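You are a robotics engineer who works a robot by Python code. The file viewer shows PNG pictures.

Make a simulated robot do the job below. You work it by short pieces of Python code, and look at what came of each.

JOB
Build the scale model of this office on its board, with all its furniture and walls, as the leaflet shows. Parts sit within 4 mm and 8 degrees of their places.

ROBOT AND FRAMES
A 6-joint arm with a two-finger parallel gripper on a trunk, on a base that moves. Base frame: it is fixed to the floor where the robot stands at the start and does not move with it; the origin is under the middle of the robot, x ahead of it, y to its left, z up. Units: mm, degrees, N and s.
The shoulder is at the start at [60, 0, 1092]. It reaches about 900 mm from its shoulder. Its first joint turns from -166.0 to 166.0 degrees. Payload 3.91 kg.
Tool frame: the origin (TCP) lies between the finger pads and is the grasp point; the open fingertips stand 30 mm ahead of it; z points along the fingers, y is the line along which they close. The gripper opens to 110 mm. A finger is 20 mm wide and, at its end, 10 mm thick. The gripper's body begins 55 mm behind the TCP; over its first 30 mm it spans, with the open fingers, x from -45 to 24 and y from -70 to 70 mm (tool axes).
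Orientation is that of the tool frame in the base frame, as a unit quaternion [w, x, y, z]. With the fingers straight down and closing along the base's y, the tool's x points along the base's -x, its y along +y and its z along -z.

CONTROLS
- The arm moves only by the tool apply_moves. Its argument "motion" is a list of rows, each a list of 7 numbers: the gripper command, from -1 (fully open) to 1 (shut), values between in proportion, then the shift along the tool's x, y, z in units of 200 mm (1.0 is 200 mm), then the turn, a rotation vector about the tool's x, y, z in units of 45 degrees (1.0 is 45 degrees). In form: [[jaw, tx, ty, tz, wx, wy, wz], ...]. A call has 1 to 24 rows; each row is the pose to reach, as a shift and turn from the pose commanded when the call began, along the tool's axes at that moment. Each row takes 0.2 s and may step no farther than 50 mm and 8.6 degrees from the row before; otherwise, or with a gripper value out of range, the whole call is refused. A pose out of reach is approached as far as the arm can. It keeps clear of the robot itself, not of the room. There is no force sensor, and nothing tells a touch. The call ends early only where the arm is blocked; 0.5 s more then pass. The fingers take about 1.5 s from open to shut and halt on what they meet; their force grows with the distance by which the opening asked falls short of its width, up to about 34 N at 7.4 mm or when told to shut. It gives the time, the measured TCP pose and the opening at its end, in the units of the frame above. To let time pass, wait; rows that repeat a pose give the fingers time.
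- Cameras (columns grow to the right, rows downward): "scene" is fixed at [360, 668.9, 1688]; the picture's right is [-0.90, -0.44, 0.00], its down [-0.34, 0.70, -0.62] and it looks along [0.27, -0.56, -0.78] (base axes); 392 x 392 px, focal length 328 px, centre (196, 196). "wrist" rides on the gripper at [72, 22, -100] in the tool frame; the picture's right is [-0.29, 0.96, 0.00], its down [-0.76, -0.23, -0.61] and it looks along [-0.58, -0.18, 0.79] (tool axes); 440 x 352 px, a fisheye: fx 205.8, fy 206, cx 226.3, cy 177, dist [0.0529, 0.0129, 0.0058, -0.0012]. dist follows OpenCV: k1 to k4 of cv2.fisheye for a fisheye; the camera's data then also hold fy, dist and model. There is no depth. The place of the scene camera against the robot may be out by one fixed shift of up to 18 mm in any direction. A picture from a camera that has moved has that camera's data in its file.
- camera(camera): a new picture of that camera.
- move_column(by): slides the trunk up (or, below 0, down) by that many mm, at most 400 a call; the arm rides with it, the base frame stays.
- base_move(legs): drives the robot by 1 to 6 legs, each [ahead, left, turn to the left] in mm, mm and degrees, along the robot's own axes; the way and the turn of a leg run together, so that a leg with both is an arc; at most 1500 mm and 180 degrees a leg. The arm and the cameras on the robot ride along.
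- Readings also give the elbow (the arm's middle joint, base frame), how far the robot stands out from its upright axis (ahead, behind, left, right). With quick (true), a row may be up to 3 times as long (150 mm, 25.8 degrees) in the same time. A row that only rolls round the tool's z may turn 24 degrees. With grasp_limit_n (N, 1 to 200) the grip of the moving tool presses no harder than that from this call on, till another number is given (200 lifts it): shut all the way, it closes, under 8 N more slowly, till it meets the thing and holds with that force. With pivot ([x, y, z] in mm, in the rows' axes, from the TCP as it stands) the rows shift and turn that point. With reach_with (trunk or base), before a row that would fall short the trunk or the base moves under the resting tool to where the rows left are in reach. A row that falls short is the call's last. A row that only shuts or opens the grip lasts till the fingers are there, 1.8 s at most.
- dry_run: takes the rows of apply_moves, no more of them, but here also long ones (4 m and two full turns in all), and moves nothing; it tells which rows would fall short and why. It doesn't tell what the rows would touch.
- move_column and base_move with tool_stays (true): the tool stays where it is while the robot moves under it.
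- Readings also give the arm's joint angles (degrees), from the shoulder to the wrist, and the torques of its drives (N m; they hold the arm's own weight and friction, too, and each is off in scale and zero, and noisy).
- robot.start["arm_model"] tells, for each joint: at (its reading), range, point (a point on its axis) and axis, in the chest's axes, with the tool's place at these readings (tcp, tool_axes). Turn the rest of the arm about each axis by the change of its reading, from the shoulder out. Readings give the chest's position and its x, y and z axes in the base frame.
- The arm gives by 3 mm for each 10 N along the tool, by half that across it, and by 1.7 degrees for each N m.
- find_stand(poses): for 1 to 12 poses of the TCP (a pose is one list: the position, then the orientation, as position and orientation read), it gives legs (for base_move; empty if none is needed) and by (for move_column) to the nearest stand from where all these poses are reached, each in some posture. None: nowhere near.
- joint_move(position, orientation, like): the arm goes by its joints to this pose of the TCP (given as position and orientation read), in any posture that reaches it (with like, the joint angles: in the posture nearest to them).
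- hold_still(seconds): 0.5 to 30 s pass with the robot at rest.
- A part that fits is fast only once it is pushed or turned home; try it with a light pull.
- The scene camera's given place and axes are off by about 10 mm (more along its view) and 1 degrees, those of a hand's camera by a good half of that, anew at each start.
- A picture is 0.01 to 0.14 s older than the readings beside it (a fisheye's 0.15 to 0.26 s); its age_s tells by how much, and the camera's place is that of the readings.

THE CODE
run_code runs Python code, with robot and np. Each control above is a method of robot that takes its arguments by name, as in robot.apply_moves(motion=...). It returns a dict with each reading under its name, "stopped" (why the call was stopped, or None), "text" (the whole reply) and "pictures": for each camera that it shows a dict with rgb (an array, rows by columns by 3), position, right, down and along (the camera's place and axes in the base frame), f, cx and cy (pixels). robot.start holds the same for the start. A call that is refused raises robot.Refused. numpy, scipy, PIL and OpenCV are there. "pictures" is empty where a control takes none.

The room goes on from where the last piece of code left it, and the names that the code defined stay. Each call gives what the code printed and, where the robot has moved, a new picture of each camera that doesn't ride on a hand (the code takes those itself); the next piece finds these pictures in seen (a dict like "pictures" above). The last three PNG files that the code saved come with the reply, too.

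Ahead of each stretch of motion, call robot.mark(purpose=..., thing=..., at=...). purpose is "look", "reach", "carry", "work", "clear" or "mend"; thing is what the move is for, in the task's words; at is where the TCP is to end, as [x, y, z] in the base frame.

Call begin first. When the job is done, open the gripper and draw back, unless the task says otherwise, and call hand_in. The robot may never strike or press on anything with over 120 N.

Request:
begin()

```text
The code runs in /workdir/runs/start0.
time_s: 0.0
position: [354.4, -281.4, 1131.6]
orientation: [0.0, 0.001, 1.0, 0.0]
width: 110.4
joint angles: [43.8, 18.6, 0.0, 85.3, 0.0, 76.2, -43.8]
joint torques: [0.06, -11.75, -0.25, -7.05, -0.11, 0.0, -0.04]
elbow: [125.4, -61.4, 1445.1]
trunk travel left (down, up): [-532.0, 58.0]
robot x, y, heading: [-6.1, 2.2, -0.1]
stands out: [408.0, 296.0, 296.0, 352.0]
chest position: [-0.3, -0.5, 1092.4]
chest axes: [[1.0, 0.0, -0.0003], [0.0, 1.0, 0.0001], [0.0003, -0.0001, 1.0]]
at 0 s; pictures: scene
```

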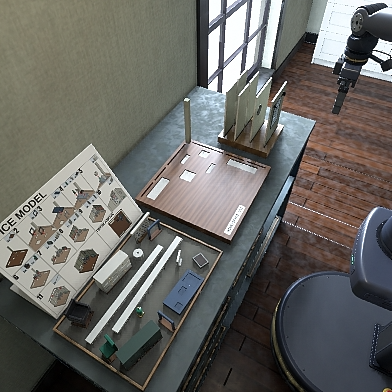

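```python
import pprint
s=robot.start
for k,v in s.items():
    if k=='pictures':
        for c,p in v.items():
            print(c,{kk:(vv if kk!='rgb' else vv.shape) for kk,vv in p.items()})
    else: print(k,v)
from PIL import Image
r=robot.camera(camera='scene')
p=r['pictures']['scene']
Image.fromarray(p['rgb']).resize((1176,1176),Image.LANCZOS).save('scene.png')
r=robot.camera(camera='wrist')
p=r['pictures']['wrist']
print({kk:(vv if kk!='rgb' else vv.shape) for kk,vv in p.items()})
Image.fromarray(p['rgb']).resize((1320,1056),Image.LANCZOS).save('wrist.png')
print(r['text'])
```

```text
stopped None
text time_s: 0.0
position: [354.4, -281.4, 1131.6]
orientation: [0.0, 0.001, 1.0, 0.0]
width: 110.4
joint angles: [43.8, 18.6, 0.0, 85.3, 0.0, 76.2, -43.8]
joint torques: [0.06, -11.75, -0.25, -7.05, -0.11, 0.0, -0.04]
elbow: [125.4, -61.4, 1445.1]
trunk travel left (down, up): [-532.0, 58.0]
robot x, y, heading: [-6.1, 2.2, -0.1]
stands out: [408.0, 296.0, 296.0, 352.0]
chest position: [-0.3, -0.5, 1092.4]
chest axes: [[1.0, 0.0, -0.0003], [0.0, 1.0, 0.0001], [0.0003, -0.0001, 1.0]]
time_s 0.0
position [354.4, -281.4, 1131.6]
orientation [0.0, 0.001, 1.0, 0.0]
width 110.4
joint angles [43.8, 18.6, 0.0, 85.3, 0.0, 76.2, -43.8]
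joint torques [0.06, -11.75, -0.25, -7.05, -0.11, 0.0, -0.04]
elbow [125.4, -61.4, 1445.1]
trunk travel left (down, up) [-532.0, 58.0]
robot x, y, heading [-6.1, 2.2, -0.1]
stands out [408.0, 296.0, 296.0, 352.0]
chest position [-0.3, -0.5, 1092.4]
chest axes [[1.0, 0.0, -0.0003], [0.0, 1.0, 0.0001], [0.0003, -0.0001, 1.0]]
scene {'position': array([ 360. ,  668.9, 1688. ]), 'right': array([-0.8997, -0.4365,  0.    ]), 'down': array([-0.3409,  0.7026, -0.6246]), 'along': array([ 0.2726, -0.5619, -0.781 ]), 'f': 327.8, 'cx': 196.0, 'cy': 196.0, 'age_s': 0.041, 'rgb': (392, 392, 3)}
wrist {'position': array([ 282.1, -259.4, 1231.6]), 'right': array([2.910e-01, 9.568e-01, 6.000e-04]), 'down': array([ 0.7604, -0.2316,  0.6068]), 'along': array([ 0.5806, -0.176 , -0.7949]), 'f': 205.8, 'cx': 226.3, 'cy': 177.0, 'fy': 206.0, 'dist': array([ 0.0529,  0.0129,  0.0058, -0.0012]), 'model': 'fisheye', 'age_s': 0.213, 'rgb': (352, 440, 3)}
arm_model {'at': [43.81, 18.57, 0.0, 85.27, 0.0, 76.15, -43.81], 'range': [[-164.0, 164.0], [-84.0, 118.0], [0.0, 0.0], [2.0, 152.0], [-164.0, 164.0], [-115.0, 115.0], [-172.0, 172.0]], 'point': [[59.7, 0.1, -165.5], [59.7, 0.1, 0.2], [84.7, -23.9, 103.7], [122.7, -60.4, 354.8], [192.9, -127.7, 300.0], [353.0, -281.3, 245.4], [353.0, -281.3, 175.4]], 'axis': [[0.0003, -0.0001, -1.0], [0.6923, 0.7217, 0.0001], [0.0, 0.0, 0.0], [0.6923, 0.7217, 0.0001], [0.7008, -0.6722, -0.239], [0.6922, 0.7217, 0.0001], [0.0002, -0.0001, -1.0]], 'slides': [False, False, False, False, False, False, False], 'tcp': [353.0, -281.3, 40.4], 'tool_axes': [[-1.0, 0.0, -0.0002], [0.0, 1.0, -0.0001], [0.0002, -0.0001, -1.0]]}
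{'position': array([ 282.1, -259.4, 1231.6]), 'right': array([2.910e-01, 9.568e-01, 6.000e-04]), 'down': array([ 0.7604, -0.2316,  0.6068]), 'along': array([ 0.5806, -0.176 , -0.7949]), 'f': 205.8, 'cx': 226.3, 'cy': 177.0, 'fy': 206.0, 'dist': array([ 0.0529,  0.0129,  0.0058, -0.0012]), 'model': 'fisheye', 'age_s': 0.213, 'rgb': (352, 440, 3)}
taken
at 0 s; pictures: scene.png, wrist.png
```

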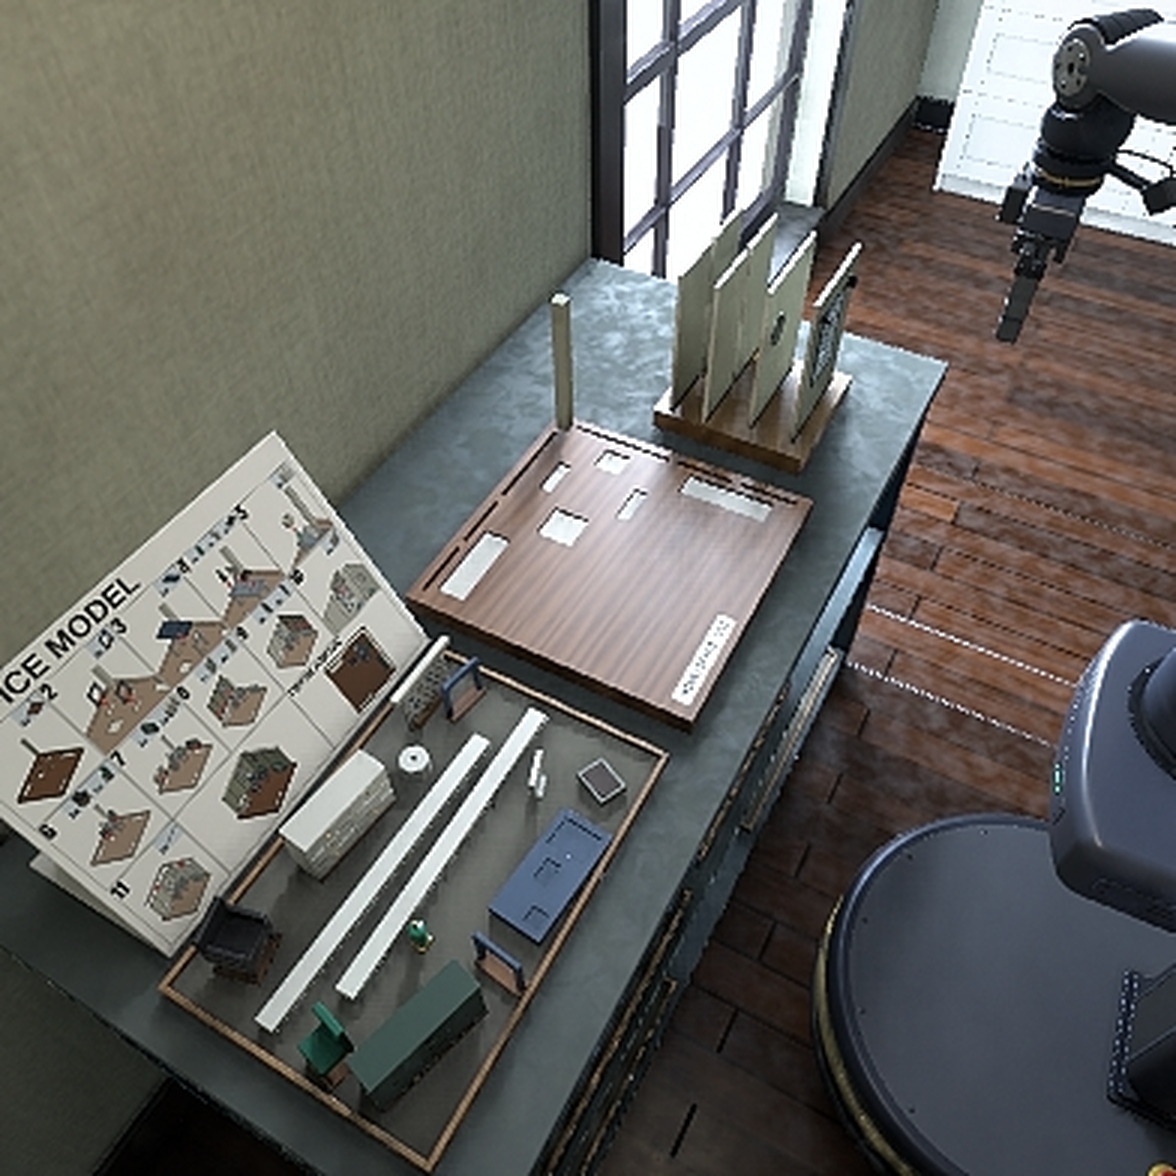

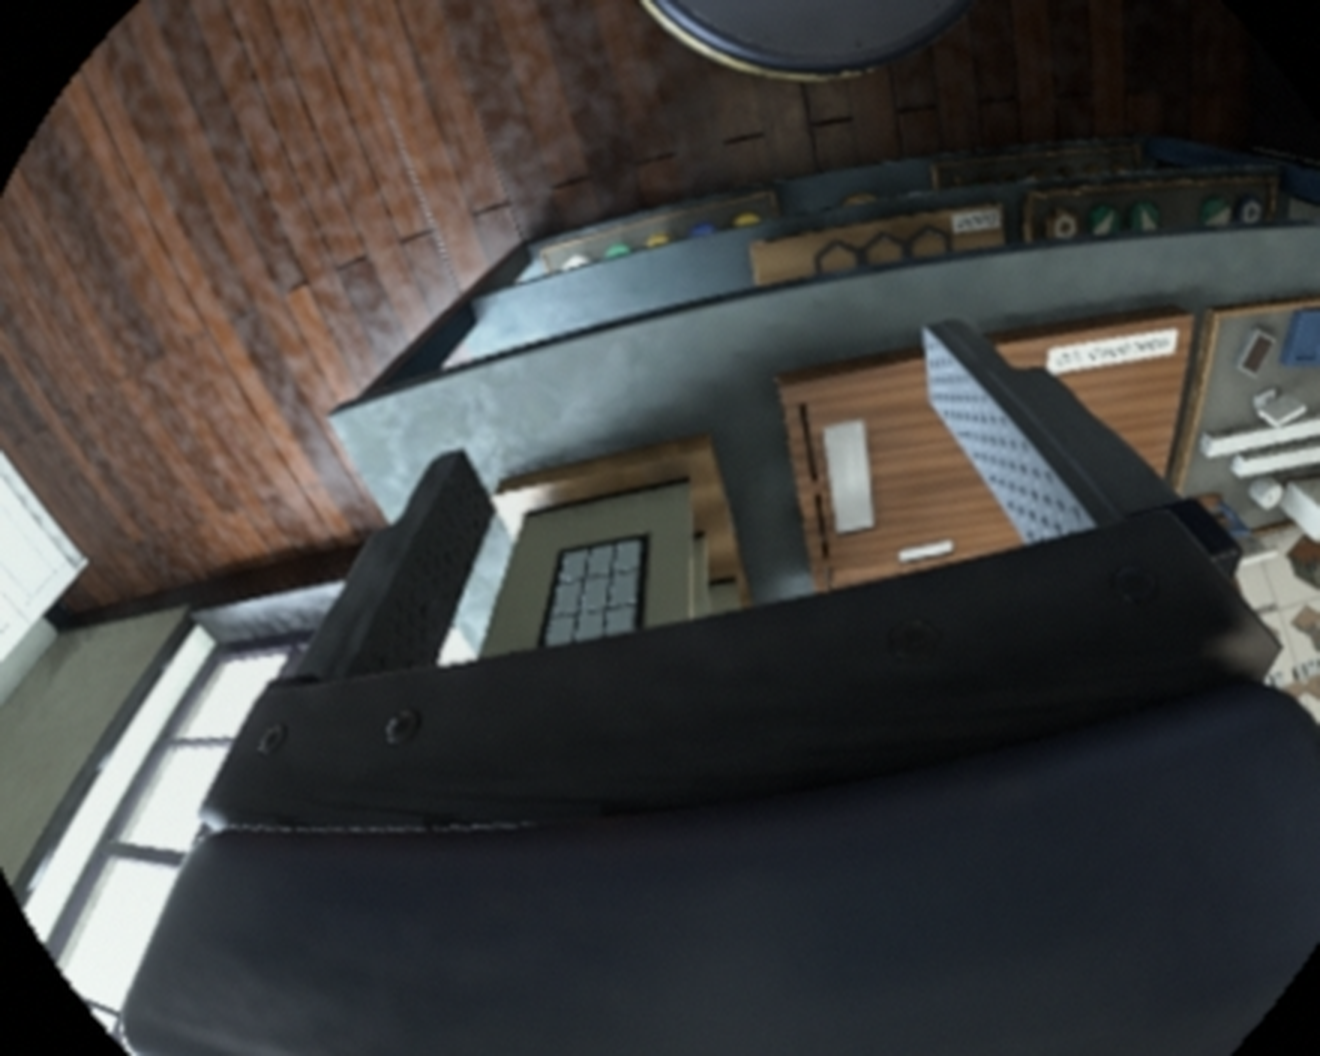

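```python
import cv2, os, pickle
from scipy.spatial.transform import Rotation as Rot
from PIL import Image, ImageDraw
def Rc(p): 
    R=np.array([p['right'],p['down'],p['along']]).T
    u,_,vt=np.linalg.svd(R); return u@vt
def ray(p,uv):
    uv=np.atleast_2d(np.array(uv,float))
    x=(uv[:,0]-p['cx'])/p['f']; y=(uv[:,1]-p['cy'])/p.get('fy',p['f'])
    if p.get('model')=='fisheye':
        td=np.hypot(x,y); k=p['dist']; t=td.copy()
        for _ in range(12):
            f=t*(1+k[0]*t**2+k[1]*t**4+k[2]*t**6+k[3]*t**8)-td
            t-=f/(1+3*k[0]*t**2+5*k[1]*t**4+7*k[2]*t**6+9*k[3]*t**8)
        s=np.sin(t)/np.maximum(td,1e-9)
        d=np.c_[x*s,y*s,np.cos(t)]
    else:
        d=np.c_[x,y,np.ones_like(x)]; d/=np.linalg.norm(d,axis=1)[:,None]
    return d@Rc(p).T
def proj(p,P):
    P=np.atleast_2d(np.array(P,float)); c=(P-p['position'])@Rc(p)
    if p.get('model')=='fisheye':
        r=np.hypot(c[:,0],c[:,1]); t=np.arctan2(r,c[:,2]); k=p['dist']
        td=t*(1+k[0]*t**2+k[1]*t**4+k[2]*t**6+k[3]*t**8); s=td/np.maximum(r,1e-9)
        return np.c_[p['cx']+p['f']*c[:,0]*s,p['cy']+p['fy']*c[:,1]*s]
    return np.c_[p['cx']+p['f']*c[:,0]/c[:,2],p['cy']+p['f']*c[:,1]/c[:,2]]
def onz(p,uv,z):
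    d=ray(p,uv); t=(z-p['position'][2])/d[:,2]; return p['position']+d*t[:,None]
def tri(obs):
    A=np.zeros((3,3));b=np.zeros(3);L=[]
    for p,uv in obs:
        d=ray(p,uv)[0];M=np.eye(3)-np.outer(d,d);A+=M;b+=M@p['position'];L.append((M,p['position']))
    X=np.linalg.solve(A,b); return X,[round(float(np.linalg.norm(M@(X-o))),1) for M,o in L]
def crop(p,box,sc,name,gamma=1.0):
    im=p['rgb'].astype(float)/255
    im=(im**gamma*255).astype(np.uint8)
    c=Image.fromarray(im).crop(box); c=c.resize((c.width*sc,c.height*sc),Image.BICUBIC); c.save(name)
S0=robot.start['pictures']['scene']; W0=robot.start['pictures']['wrist']
# a pixel u in an image scaled by s: (u+0.5)/s-0.5
def q(u,v,s=3): return ((u+.5)/s-.5,(v+.5)/s-.5)
print(tri([(S0,q(947,364)),(W0,q(333,412))]))
print(tri([(S0,q(812,499)),(W0,q(779,379))]))
print(tri([(S0,q(692,720)),(W0,q(1192,315))]))
crop(S0,(0,135,155,330),7,'a.png')
crop(S0,(45,200,230,392),6,'b.png',0.8)
crop(S0,(130,60,300,250),6,'c.png',0.8)
```

```text
(array([ 398.75474202, -630.19897276,  751.58517196]), [5.7, 5.7])
(array([ 486.56482199, -239.93666482,  782.10821416]), [1.8, 1.8])
(array([502.89978322, 133.04928787, 790.3968614 ]), [4.9, 4.9])
at 0 s; pictures: a.png, b.png, c.png
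```

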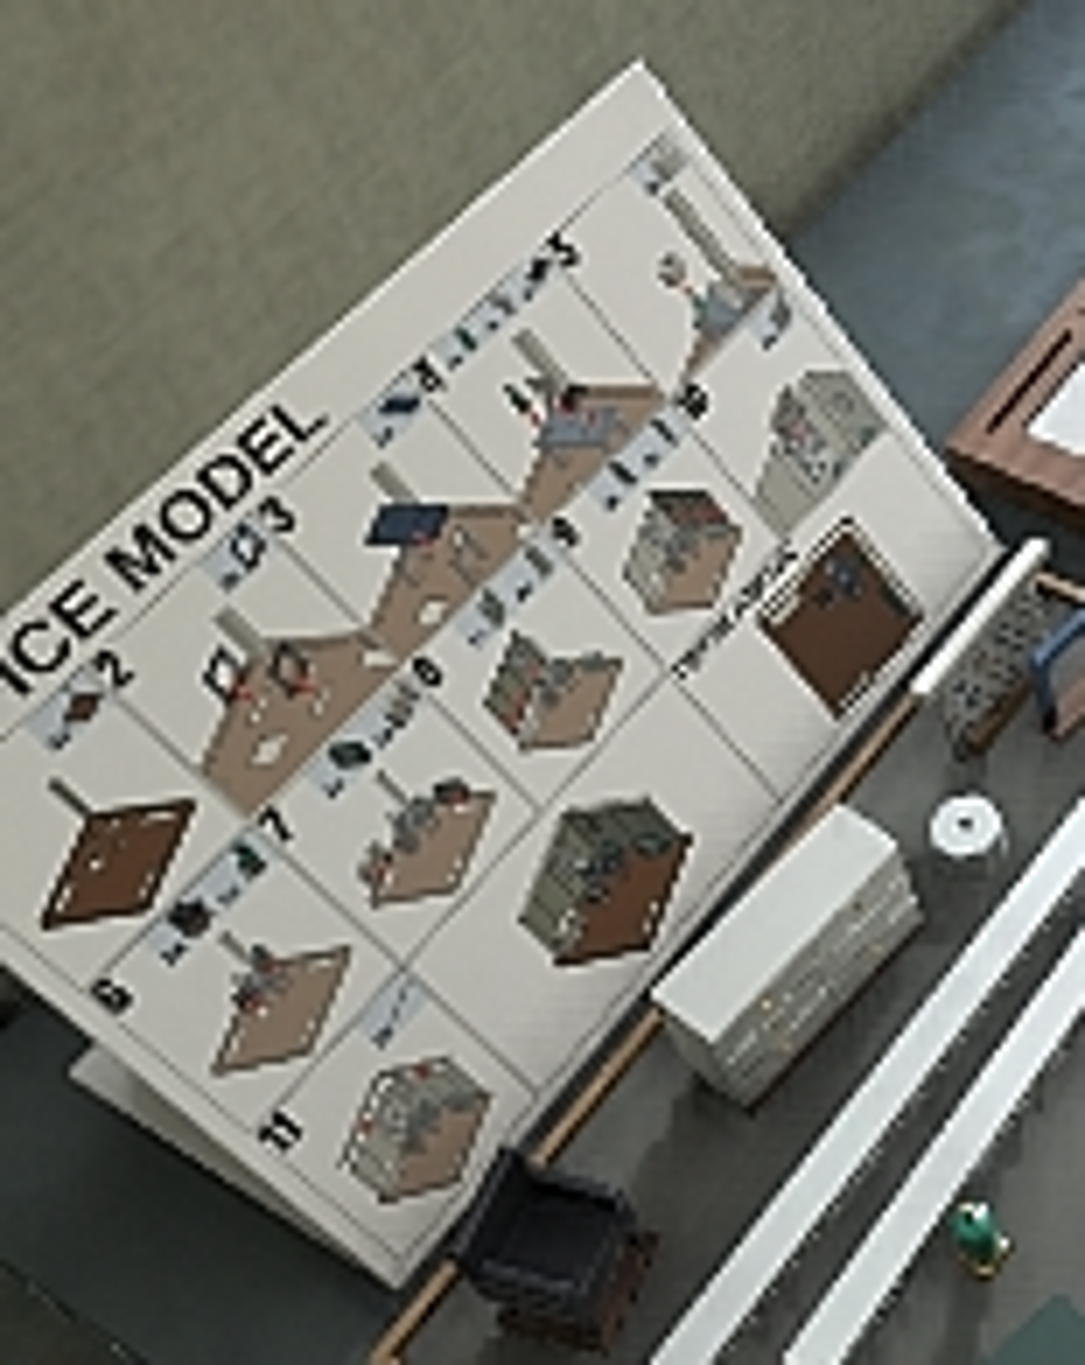

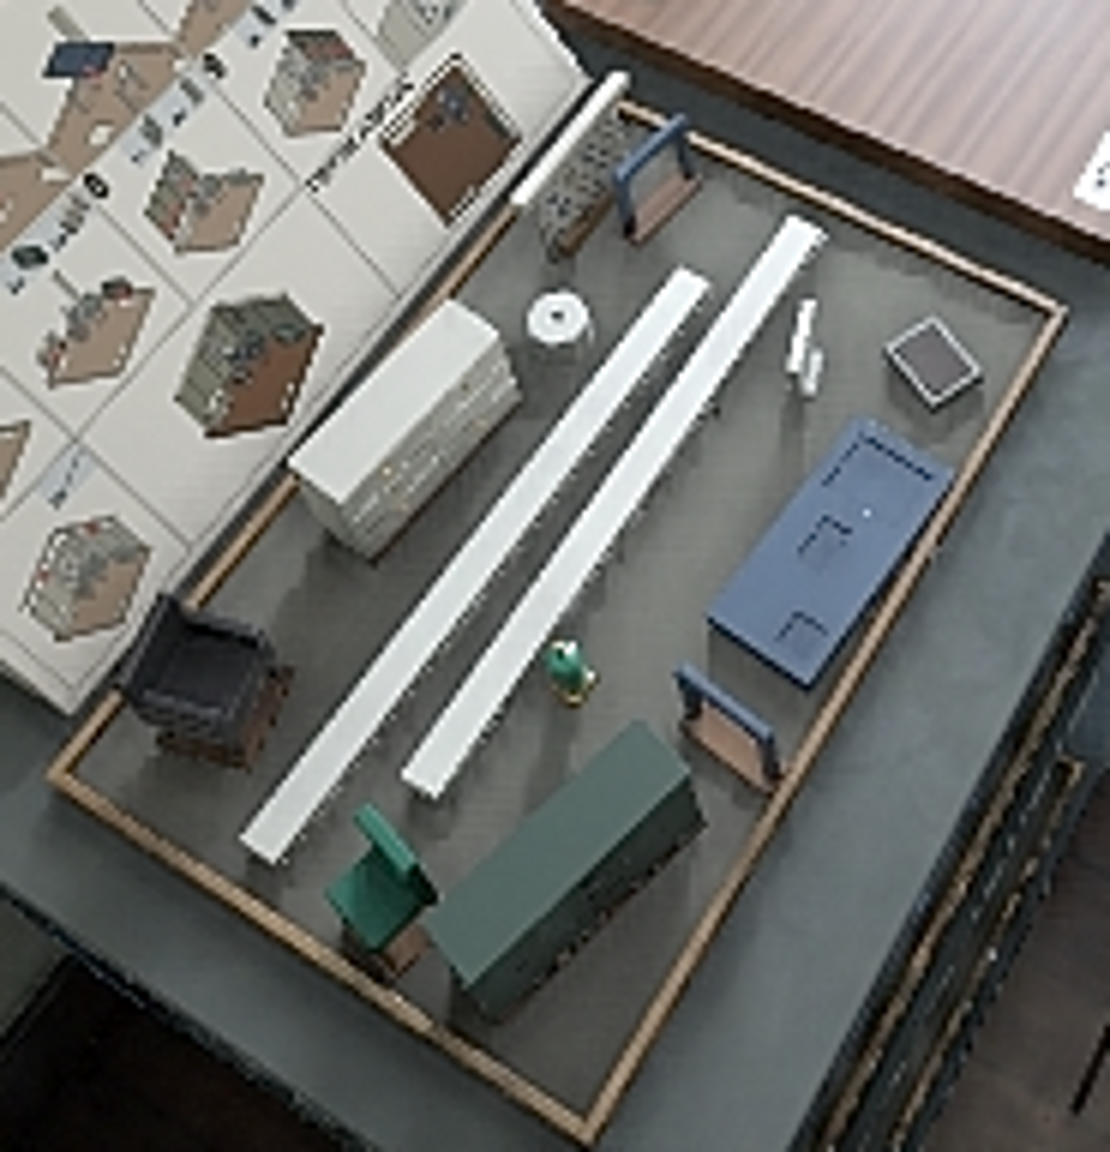

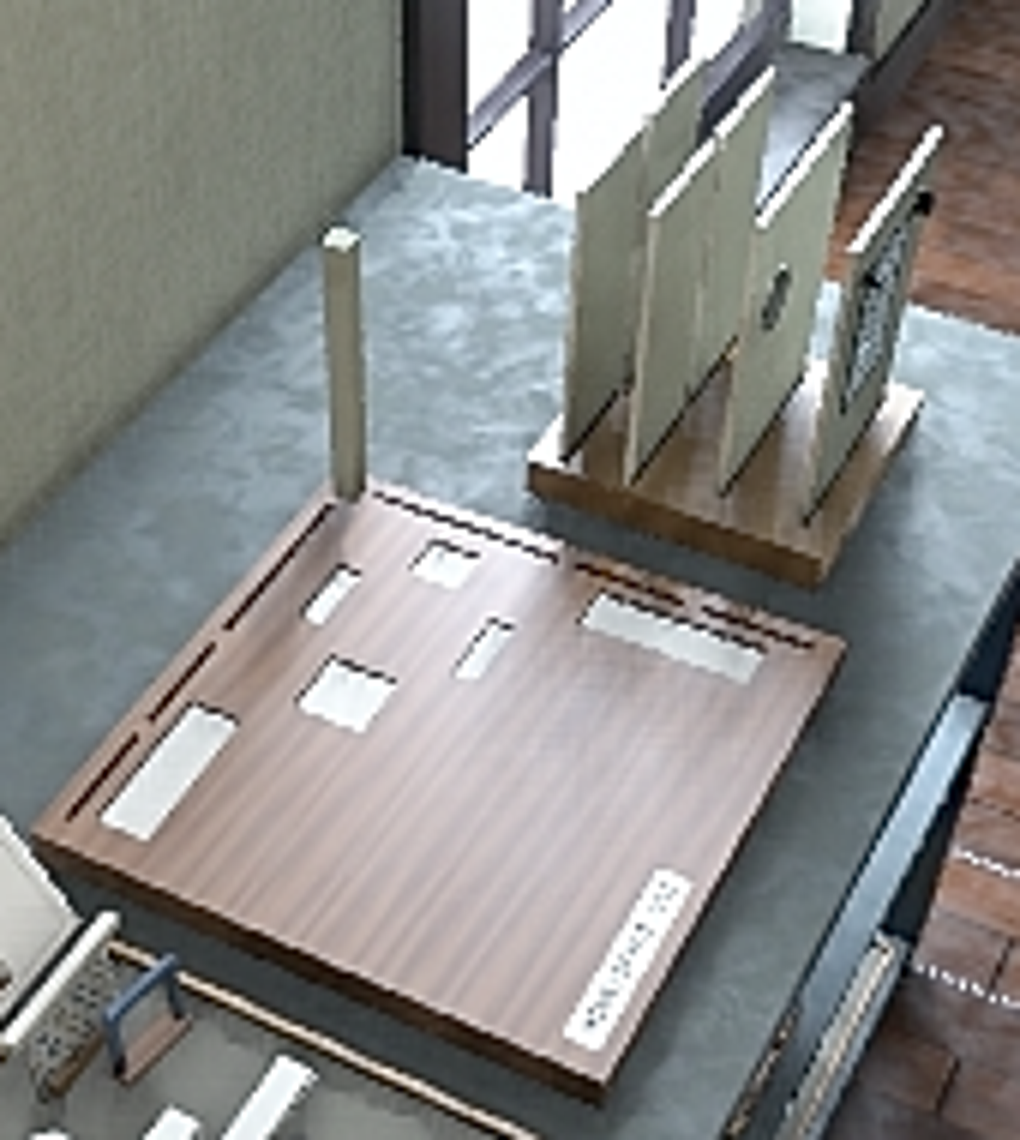

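```python
np.set_printoptions(precision=1,suppress=True,linewidth=150)
for n,uv,z in [('tableFR',(947,364),760),('tableBR',(592,258),760),('board FR',(812,499),785),('board FL',(692,720),785),('board BL',(407,597),785),('board BR',(558,420),785),
 ('tray FR',(668,755),772),('tray FL',(428,1168),772),('tray BL',(161,990),772),('tray BR',(452,651),772),('leaf bl',(170,955),760),('leaf br',(432,640),760),('rack FL',(800,462),785),('rack FR',(852,377),785),('rack BL',(654,412),785)]:
    print(n,onz(S0,q(*uv),z)[0])
for z in (950,1000,1050): print('leaf top',onz(S0,q(274,432),z)[0],'post top',onz(S0,q(561,298),z)[0], 'wall',onz(S0,q(859,243),z)[0])
def ortho(p,x0,x1,y0,y1,z,sc,name=None,gamma=1.0,grid=None):
    # picture: up = +x, left = +y
    W=int((y1-y0)*sc);H=int((x1-x0)*sc)
    yy=y1-(np.arange(W)+.5)/sc; xx=x1-(np.arange(H)+.5)/sc
    Y,X=np.meshgrid(yy,xx); P=np.c_[X.ravel(),Y.ravel(),np.full(X.size,z)]
    uv=proj(p,P).astype(np.float32)
    im=cv2.remap(p['rgb'],uv[:,0].reshape(H,W),uv[:,1].reshape(H,W),cv2.INTER_CUBIC)
    im=((im/255.)**gamma*255).astype(np.uint8)
    I=Image.fromarray(im)
    if grid:
        d=ImageDraw.Draw(I)
        for x in np.arange(np.ceil(x0/grid)*grid,x1,grid):
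            v=(x1-x)*sc; d.line([(0,v),(8,v)],fill=(255,255,0)); d.text((10,v-5),str(int(x)),fill=(255,255,0))
            for y in np.arange(np.ceil(y0/grid)*grid,y1,grid):
                u=(y1-y)*sc; d.line([(u-2,v),(u+2,v)],fill=(255,0,0)); d.line([(u,v-2),(u,v+2)],fill=(255,0,0))
        for y in np.arange(np.ceil(y0/grid)*grid,y1,grid):
            u=(y1-y)*sc; d.line([(u,0),(u,8)],fill=(255,255,0)); d.text((u-8,10),str(int(y)),fill=(255,255,0))
    if name: I.save(name)
    return I
ortho(S0,350,1100,-700,800,775,1.0,'a.png',0.8,100)
```

```text
tableFR [ 393.6 -613.3  760. ]
tableBR [ 985.4 -631.5  760. ]
board FR [ 484.5 -235.9  785. ]
board FL [498.9 131.8 785. ]
board BL [861.3 122.7 785. ]
board BR [ 842.  -227.8  785. ]
tray FR [507.6 174.5 772. ]
tray FL [534.8 607.7 772. ]
tray BL [824.5 593.3 772. ]
tray BR [780.4 158.8 772. ]
leaf bl [844.5 564.1 760. ]
leaf br [814.8 148.9 760. ]
rack FL [ 519.4 -293.4  785. ]
rack FR [ 507.4 -490.9  785. ]
rack BL [ 730.8 -299.9  785. ]
leaf top [1026.5   90.1  950. ] post top [ 854.1 -268.7  950. ] wall [ 551.4 -552.7  950. ]
leaf top [ 981.3  129.3 1000. ] post top [ 820.6 -205.2 1000. ] wall [ 538.4 -470.  1000. ]
leaf top [ 936.2  168.5 1050. ] post top [ 787.1 -141.7 1050. ] wall [ 525.5 -387.2 1050. ]
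at 0 s; pictures: a.png
```

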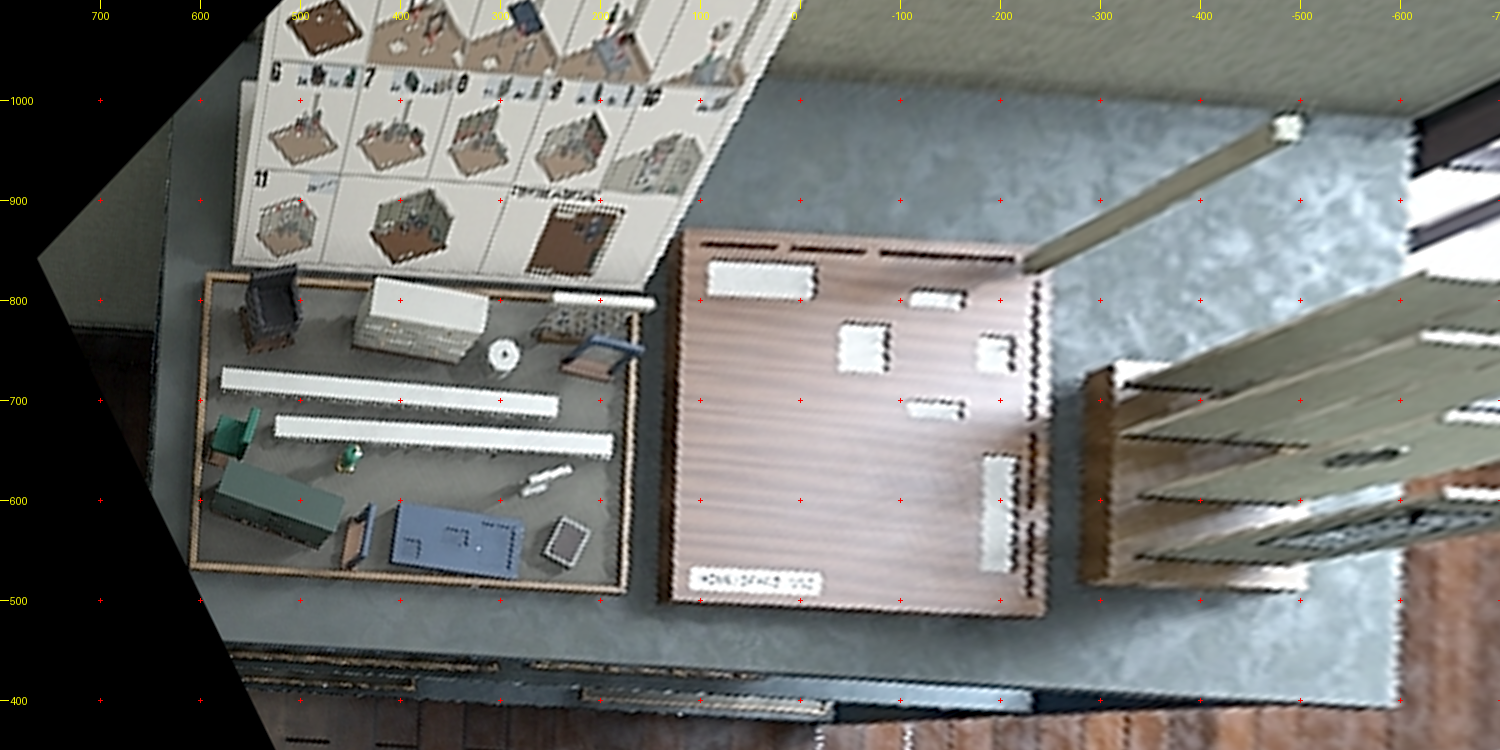

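```python
AM=robot.start['arm_model']
def fk(qd):
    T=np.eye(4)
    for i in range(7):
        if i==2: continue
        ax=np.array(AM['axis'][i]);ax=ax/np.linalg.norm(ax);pt=np.array(AM['point'][i])
        R=Rot.from_rotvec(ax*np.radians(qd[i]-AM['at'][i])).as_matrix()
        Ti=np.eye(4);Ti[:3,:3]=R;Ti[:3,3]=pt-R@pt;T=T@Ti
    T0=np.eye(4);T0[:3,:3]=np.array(AM['tool_axes']).T;T0[:3,3]=AM['tcp']
    return T@T0
for j4 in (2,10,20,30):
    T=fk([0,90,0,j4,0,0,0]); w=T[:3,3]-205*T[:3,2]; print(j4,np.linalg.norm(w-np.array([59.7,0,0])))
for z in (750,760):
    print(z,onz(W0,[q(333,412),q(560,336),q(760,290),q(1000,250),q(1200,232),q(1310,228)],z))
ortho(W0,250,800,-700,500,755,1.2,'a.png',0.7,50)
ortho(W0,0,700,-700,700,0,1.0,'b.png',0.6,50)
```

```text
2 698.8149347729484
10 692.0629358538989
20 678.8949170870902
30 660.5694411342906
750 [[ 404.6 -635.2  750. ]
 [ 413.2 -401.2  750. ]
 [ 424.  -236.6  750. ]
 [ 435.4  -35.5  750. ]
 [ 449.   170.6  750. ]
 [ 459.8  316.9  750. ]]
760 [[ 402.  -627.4  760. ]
 [ 410.5 -398.2  760. ]
 [ 421.  -237.   760. ]
 [ 432.2  -40.2  760. ]
 [ 445.6  161.7  760. ]
 [ 456.2  304.9  760. ]]
at 0 s; pictures: a.png, b.png
```

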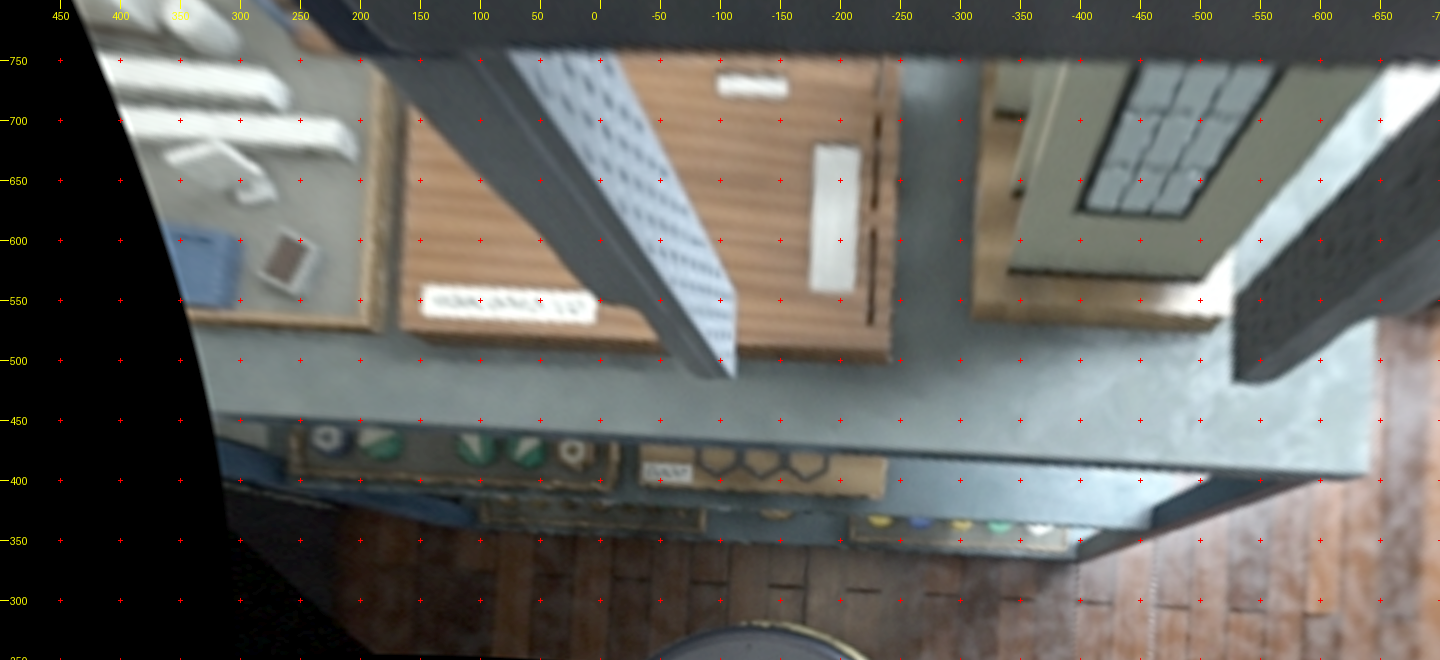

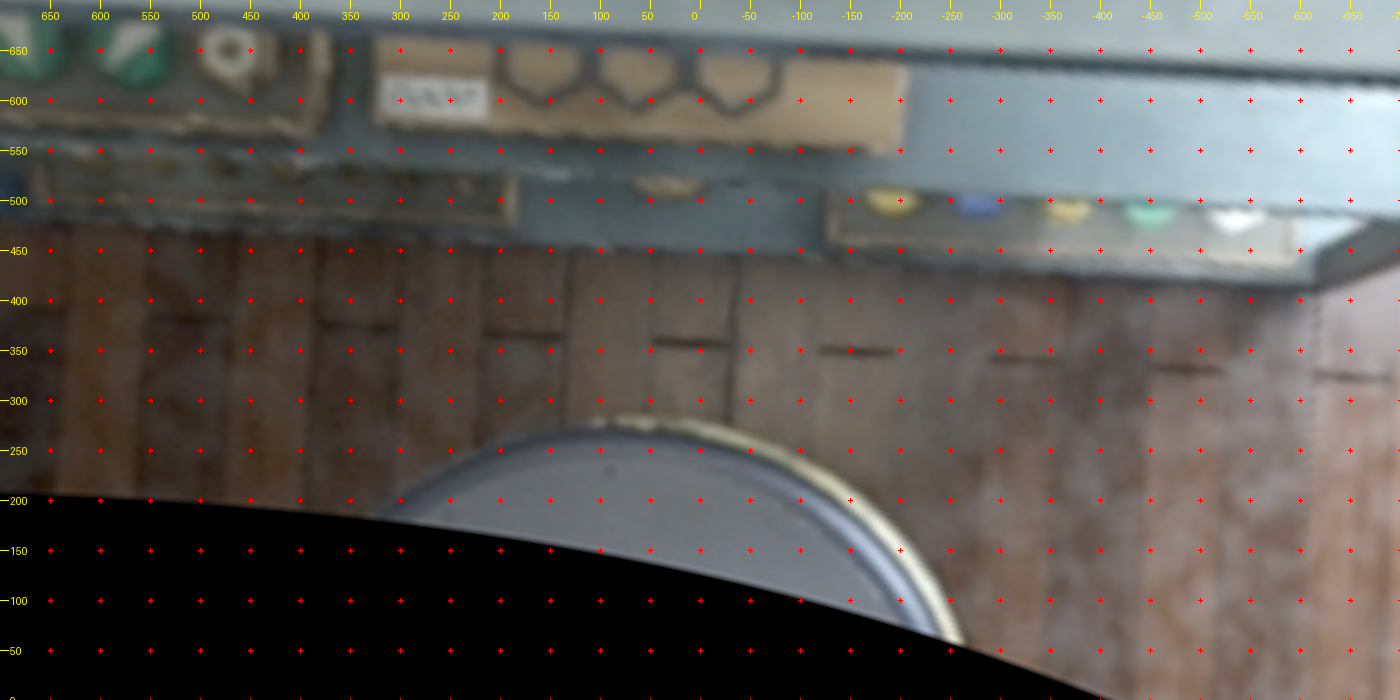

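```python
PICS={}; LOG=[]
def Tof(r):
    w,x,y,z=r['orientation']; T=np.eye(4); T[:3,:3]=Rot.from_quat([x,y,z,w]).as_matrix(); T[:3,3]=r['position']; return T
def snap(name,cam='wrist',save=True,sc=3,gamma=0.85):
    r=robot.camera(camera=cam); p=dict(r['pictures'][cam]); p['T']=Tof(ST['last']); p['width']=ST['last']['width']; PICS[name]=p
    if save:
        h,w=p['rgb'].shape[:2]; crop(p,(0,0,w,h if cam=='scene' else 250),sc,name+'.png',gamma)
    return p
ST={'last':robot.start,'C':Tof(robot.start),'jaw':-1.0}
W0=dict(W0);W0['T']=Tof(robot.start);W0['width']=110.4;PICS['w0']=W0
robot.mark(purpose='look',thing='board and leaflet',at=[479,-121,1132])
r=robot.base_move(legs=[[125,160,0]]); print(r['text']); print(r['pictures'].keys())
ST['last']=r; ST['C']=Tof(r)
p=snap('w1')
```

```text
time_s: 1.6
position: [476.5, -124.8, 1131.8]
orientation: [0.0, 0.0, 1.0, 0.0]
width: 110.4
joint angles: [43.8, 18.6, 0.0, 85.3, 0.0, 76.2, -43.8]
joint torques: [-0.49, -11.33, -0.41, -7.24, 0.03, 0.02, -0.07]
elbow: [243.6, 98.4, 1446.7]
trunk travel left (down, up): [-532.0, 58.0]
robot x, y, heading: [124.1, 157.7, 0.2]
stands out: [408.0, 296.0, 296.0, 352.0]
chest position: [121.8, 155.9, 1092.6]
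chest axes: [[1.0, 0.0017, 0.0], [-0.0017, 1.0, 0.0005], [0.0, -0.0005, 1.0]]
dict_keys([])
at 2 s; pictures: scene, w1.png
```

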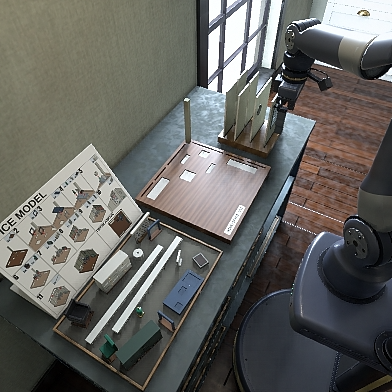

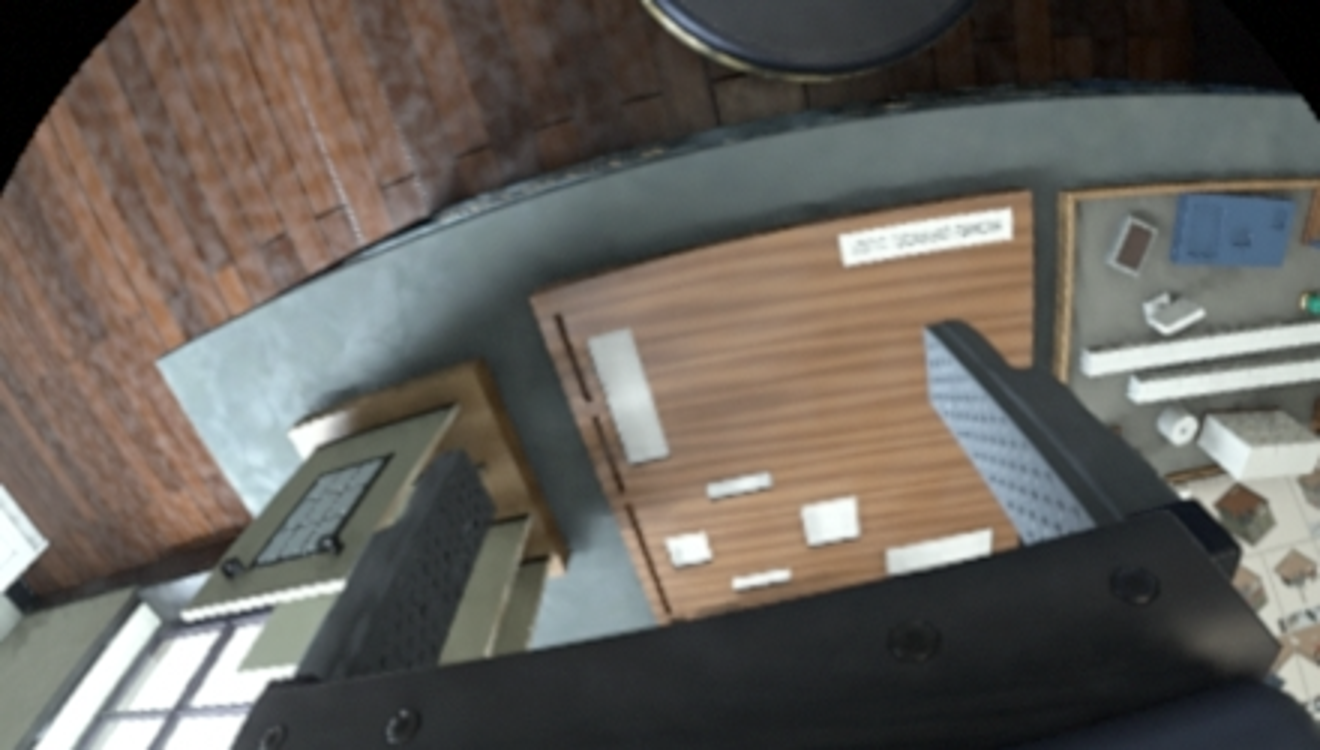

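```python
from scipy.spatial.transform import Slerp
RD=np.diag([-1.,1,-1])
def Rz(a): return Rot.from_euler('z',a,degrees=True).as_matrix()
def Ry(a): return Rot.from_euler('y',a,degrees=True).as_matrix()
def Rx(a): return Rot.from_euler('x',a,degrees=True).as_matrix()
def Rt(yaw=0,pitch=0,roll=0):
    # pitch>0: fingers lean away from the camera side (forward at yaw 0)
    return Rz(yaw)@RD@Ry(-pitch)@Rx(roll)
def pose(p,R):
    T=np.eye(4);T[:3,:3]=R;T[:3,3]=p;return T
def jw(w): return float(np.clip(1-2*w/110.,-1,1))
def rvd(Ra,Rb): return np.degrees(Rot.from_matrix(Ra.T@Rb).as_rotvec())
def plan(wps,v=42.,w=7.5,blend=25.,acc=18.,vend=None,C=None):
    # wps: list of 4x4; dense path with rounded corners, then rows with eased speed
    P=[ST['C'] if C is None else C]+list(wps)
    pts=[P[0][:3,3]];qs=[Rot.from_matrix(P[0][:3,:3]).as_quat()];seg=[0.]
    for i,(a,b) in enumerate(zip(P[:-1],P[1:])):
        L=max(np.linalg.norm(b[:3,3]-a[:3,3]),np.linalg.norm(rvd(a[:3,:3],b[:3,:3]))*v/w); n=max(int(np.ceil(L*2)),1)
        sl=Slerp([0,1],Rot.from_matrix([a[:3,:3],b[:3,:3]])); ts=np.arange(1,n+1)/n
        for t,qq in zip(ts,sl(ts).as_quat()):
            pts.append(a[:3,3]*(1-t)+b[:3,3]*t); qs.append(qq if qq@qs[-1]>0 else -qq); seg.append(i+t)
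    pts=np.array(pts);qs=np.array(qs);N=len(pts);h=int(blend*2)
    if h>0 and len(wps)>1:
        cp=np.r_[np.zeros((1,3)),np.cumsum(pts,0)];cq=np.r_[np.zeros((1,4)),np.cumsum(qs,0)]
        i=np.arange(N);hh=np.minimum(np.minimum(i,N-1-i),h)
        pts=(cp[i+hh+1]-cp[i-hh])/(2*hh+1)[:,None];qs=(cq[i+hh+1]-cq[i-hh]);qs/=np.linalg.norm(qs,axis=1)[:,None]
    Rs=Rot.from_quat(qs)
    ds=np.maximum(np.linalg.norm(np.diff(pts,axis=0),axis=1),np.degrees((Rs[:-1].inv()*Rs[1:]).magnitude())*v/w)+1e-9
    s=np.r_[0,np.cumsum(ds)];L=s[-1]
    sm=(s[1:]+s[:-1])/2
    ve=acc/2 if vend is None else vend
    sp=np.minimum(v,np.minimum(np.sqrt((acc/2)**2+2*acc*sm),np.sqrt(ve**2+2*acc*(L-sm)*(1 if vend is None else 0.3))))
    t=np.r_[0,np.cumsum(ds/sp)];n=max(int(np.ceil(t[-1])),1)
    out=[]
    for tt in np.arange(1,n+1)/n*t[-1]:
        f=np.interp(tt,t,np.arange(N));i=min(int(f),N-2);a=f-i
        out.append((pose(pts[i]*(1-a)+pts[i+1]*a,Rot.from_quat(qs[i]*(1-a)+qs[i+1]*a).as_matrix()),seg[i]*(1-a)+seg[i+1]*a))
    return out
def rows_of(C,Ts,js):
    return [[float(j)]+list(map(float,C[:3,:3].T@(T[:3,3]-C[:3,3])/200))+list(map(float,rvd(C[:3,:3],T[:3,:3])/45)) for T,j in zip(Ts,js)]
def report(r):
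    T=Tof(r);C=ST['C']
    print('t',r['time_s'],'pos',r['position'],'err',T[:3,3]-C[:3,3],'rot',C[:3,:3]@rvd(C[:3,:3],T[:3,:3]),'w',r['width'],'stop',r['stopped'],'\n   q',r['joint angles'],'tq',r['joint torques'],'chest',r['chest position'])
def send(Ts,js,**kw):
    n=len(Ts);k=int(np.ceil(n/24));sz=int(np.ceil(n/k))
    for a in range(0,n,sz):
        r=robot.apply_moves(motion=rows_of(ST['C'],Ts[a:a+sz],js[a:a+sz]),**kw)
        ST['last']=r;ST['C']=Ts[a:a+sz][-1].copy();ST['jaw']=js[a:a+sz][-1];LOG.append((ST['C'].copy(),r))
        if r['stopped'] or np.linalg.norm(Tof(r)[:3,3]-ST['C'][:3,3])>15:
            report(r);print(r['text']);raise RuntimeError('stopped')
    report(r);return r
def go(wps,width=None,jfrom=0.,dry=False,v=42.,w=7.5,blend=25.,acc=18.,vend=None,**kw):
    if not isinstance(wps,list): wps=[wps]
    pl=plan(wps,v,w,blend,acc,vend);Ts=[a for a,b in pl]
    js=[ST['jaw'] if (width is None or b<jfrom) else jw(width) for a,b in pl]
    if dry:
        idx=np.unique(np.linspace(0,len(Ts)-1,min(24,len(Ts))).round().astype(int))
        r=robot.dry_run(motion=rows_of(ST['C'],[Ts[i] for i in idx],[js[i] for i in idx]));print(len(Ts),'rows',r['text']);return r
    return send(Ts,js,**kw)
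print(Rt(0,40))
go(pose([700,-60,930],Rt(0,0)),dry=True)
robot.mark(purpose='look',thing='board sockets, on the way to the leaflet',at=[700,-60,930])
r=go(pose([700,-60,930],Rt(0,0)))
print(r['pictures'].keys())
p=snap('w2')
```

```text
[[-0.8  0.   0.6]
 [ 0.   1.   0. ]
 [-0.6  0.  -0.8]]
9 rows every row is in reach
t 4.4 pos [700.3, -57.8, 928.1] err [ 0.3  2.2 -1.9] rot [0. 0. 0.] w 110.4 stop None 
   q [22.8, 55.0, 0.0, 64.3, 0.0, 60.7, -22.8] tq [0.33, -20.72, -0.24, -5.85, -0.04, 0.04, -0.08] chest [123.2, 157.9, 1091.2]
dict_keys([])
at 4 s; pictures: scene, w2.png
```

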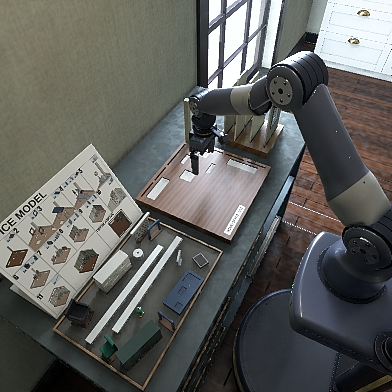

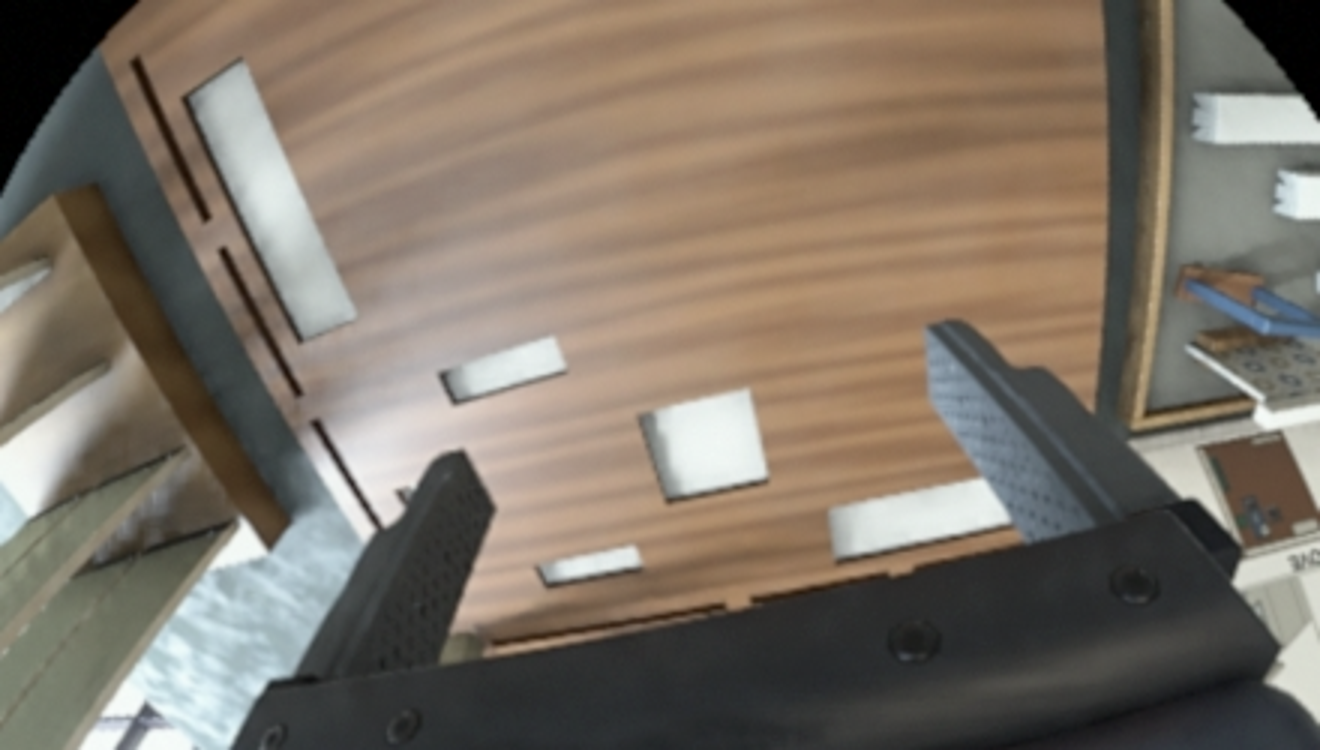

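```python
T=pose([872,240,990],Rt(-3,40))
go([pose([740,120,985],Rt(-2,20)),T],dry=True)
robot.mark(purpose='look',thing='leaflet',at=[872,240,990])
r=go([pose([740,120,985],Rt(-2,20)),T],blend=60)
p=snap('w3')
def planeview(p,O,U,V,u0,u1,v0,v1,sc,name=None,gamma=1.0):
    W=int((u1-u0)*sc);H=int((v1-v0)*sc)
    uu,vv=np.meshgrid(u0+(np.arange(W)+.5)/sc,v1-(np.arange(H)+.5)/sc)
    P=np.array(O)+uu.reshape(-1,1)*np.array(U)+vv.reshape(-1,1)*np.array(V)
    uv=proj(p,P).astype(np.float32)
    im=cv2.remap(p['rgb'],uv[:,0].reshape(H,W),uv[:,1].reshape(H,W),cv2.INTER_LANCZOS4)
    I=Image.fromarray(((im/255.)**gamma*255).astype(np.uint8))
    if name:I.save(name)
    return I
LO=np.array([818,149,760.]);LU=np.array([-0.06,-0.998,0]);LV=np.array([0.53,-0.032,0.847])
planeview(p,LO,LU,LV,-330,20,20,310,4,'a.png')
```

```text
11 rows every row is in reach
t 7.1 pos [872.8, 243.1, 989.8] err [ 0.8  3.1 -0.2] rot [ 0.  -0.  -0.2] w 110.4 stop None 
   q [-9.2, 54.6, 0.0, 62.5, -19.2, 24.9, 27.2] tq [-0.33, -21.35, -0.33, -6.94, -0.29, -0.72, 0.03] chest [123.4, 157.6, 1091.8]
at 7 s; pictures: scene, w3.png, a.png
```

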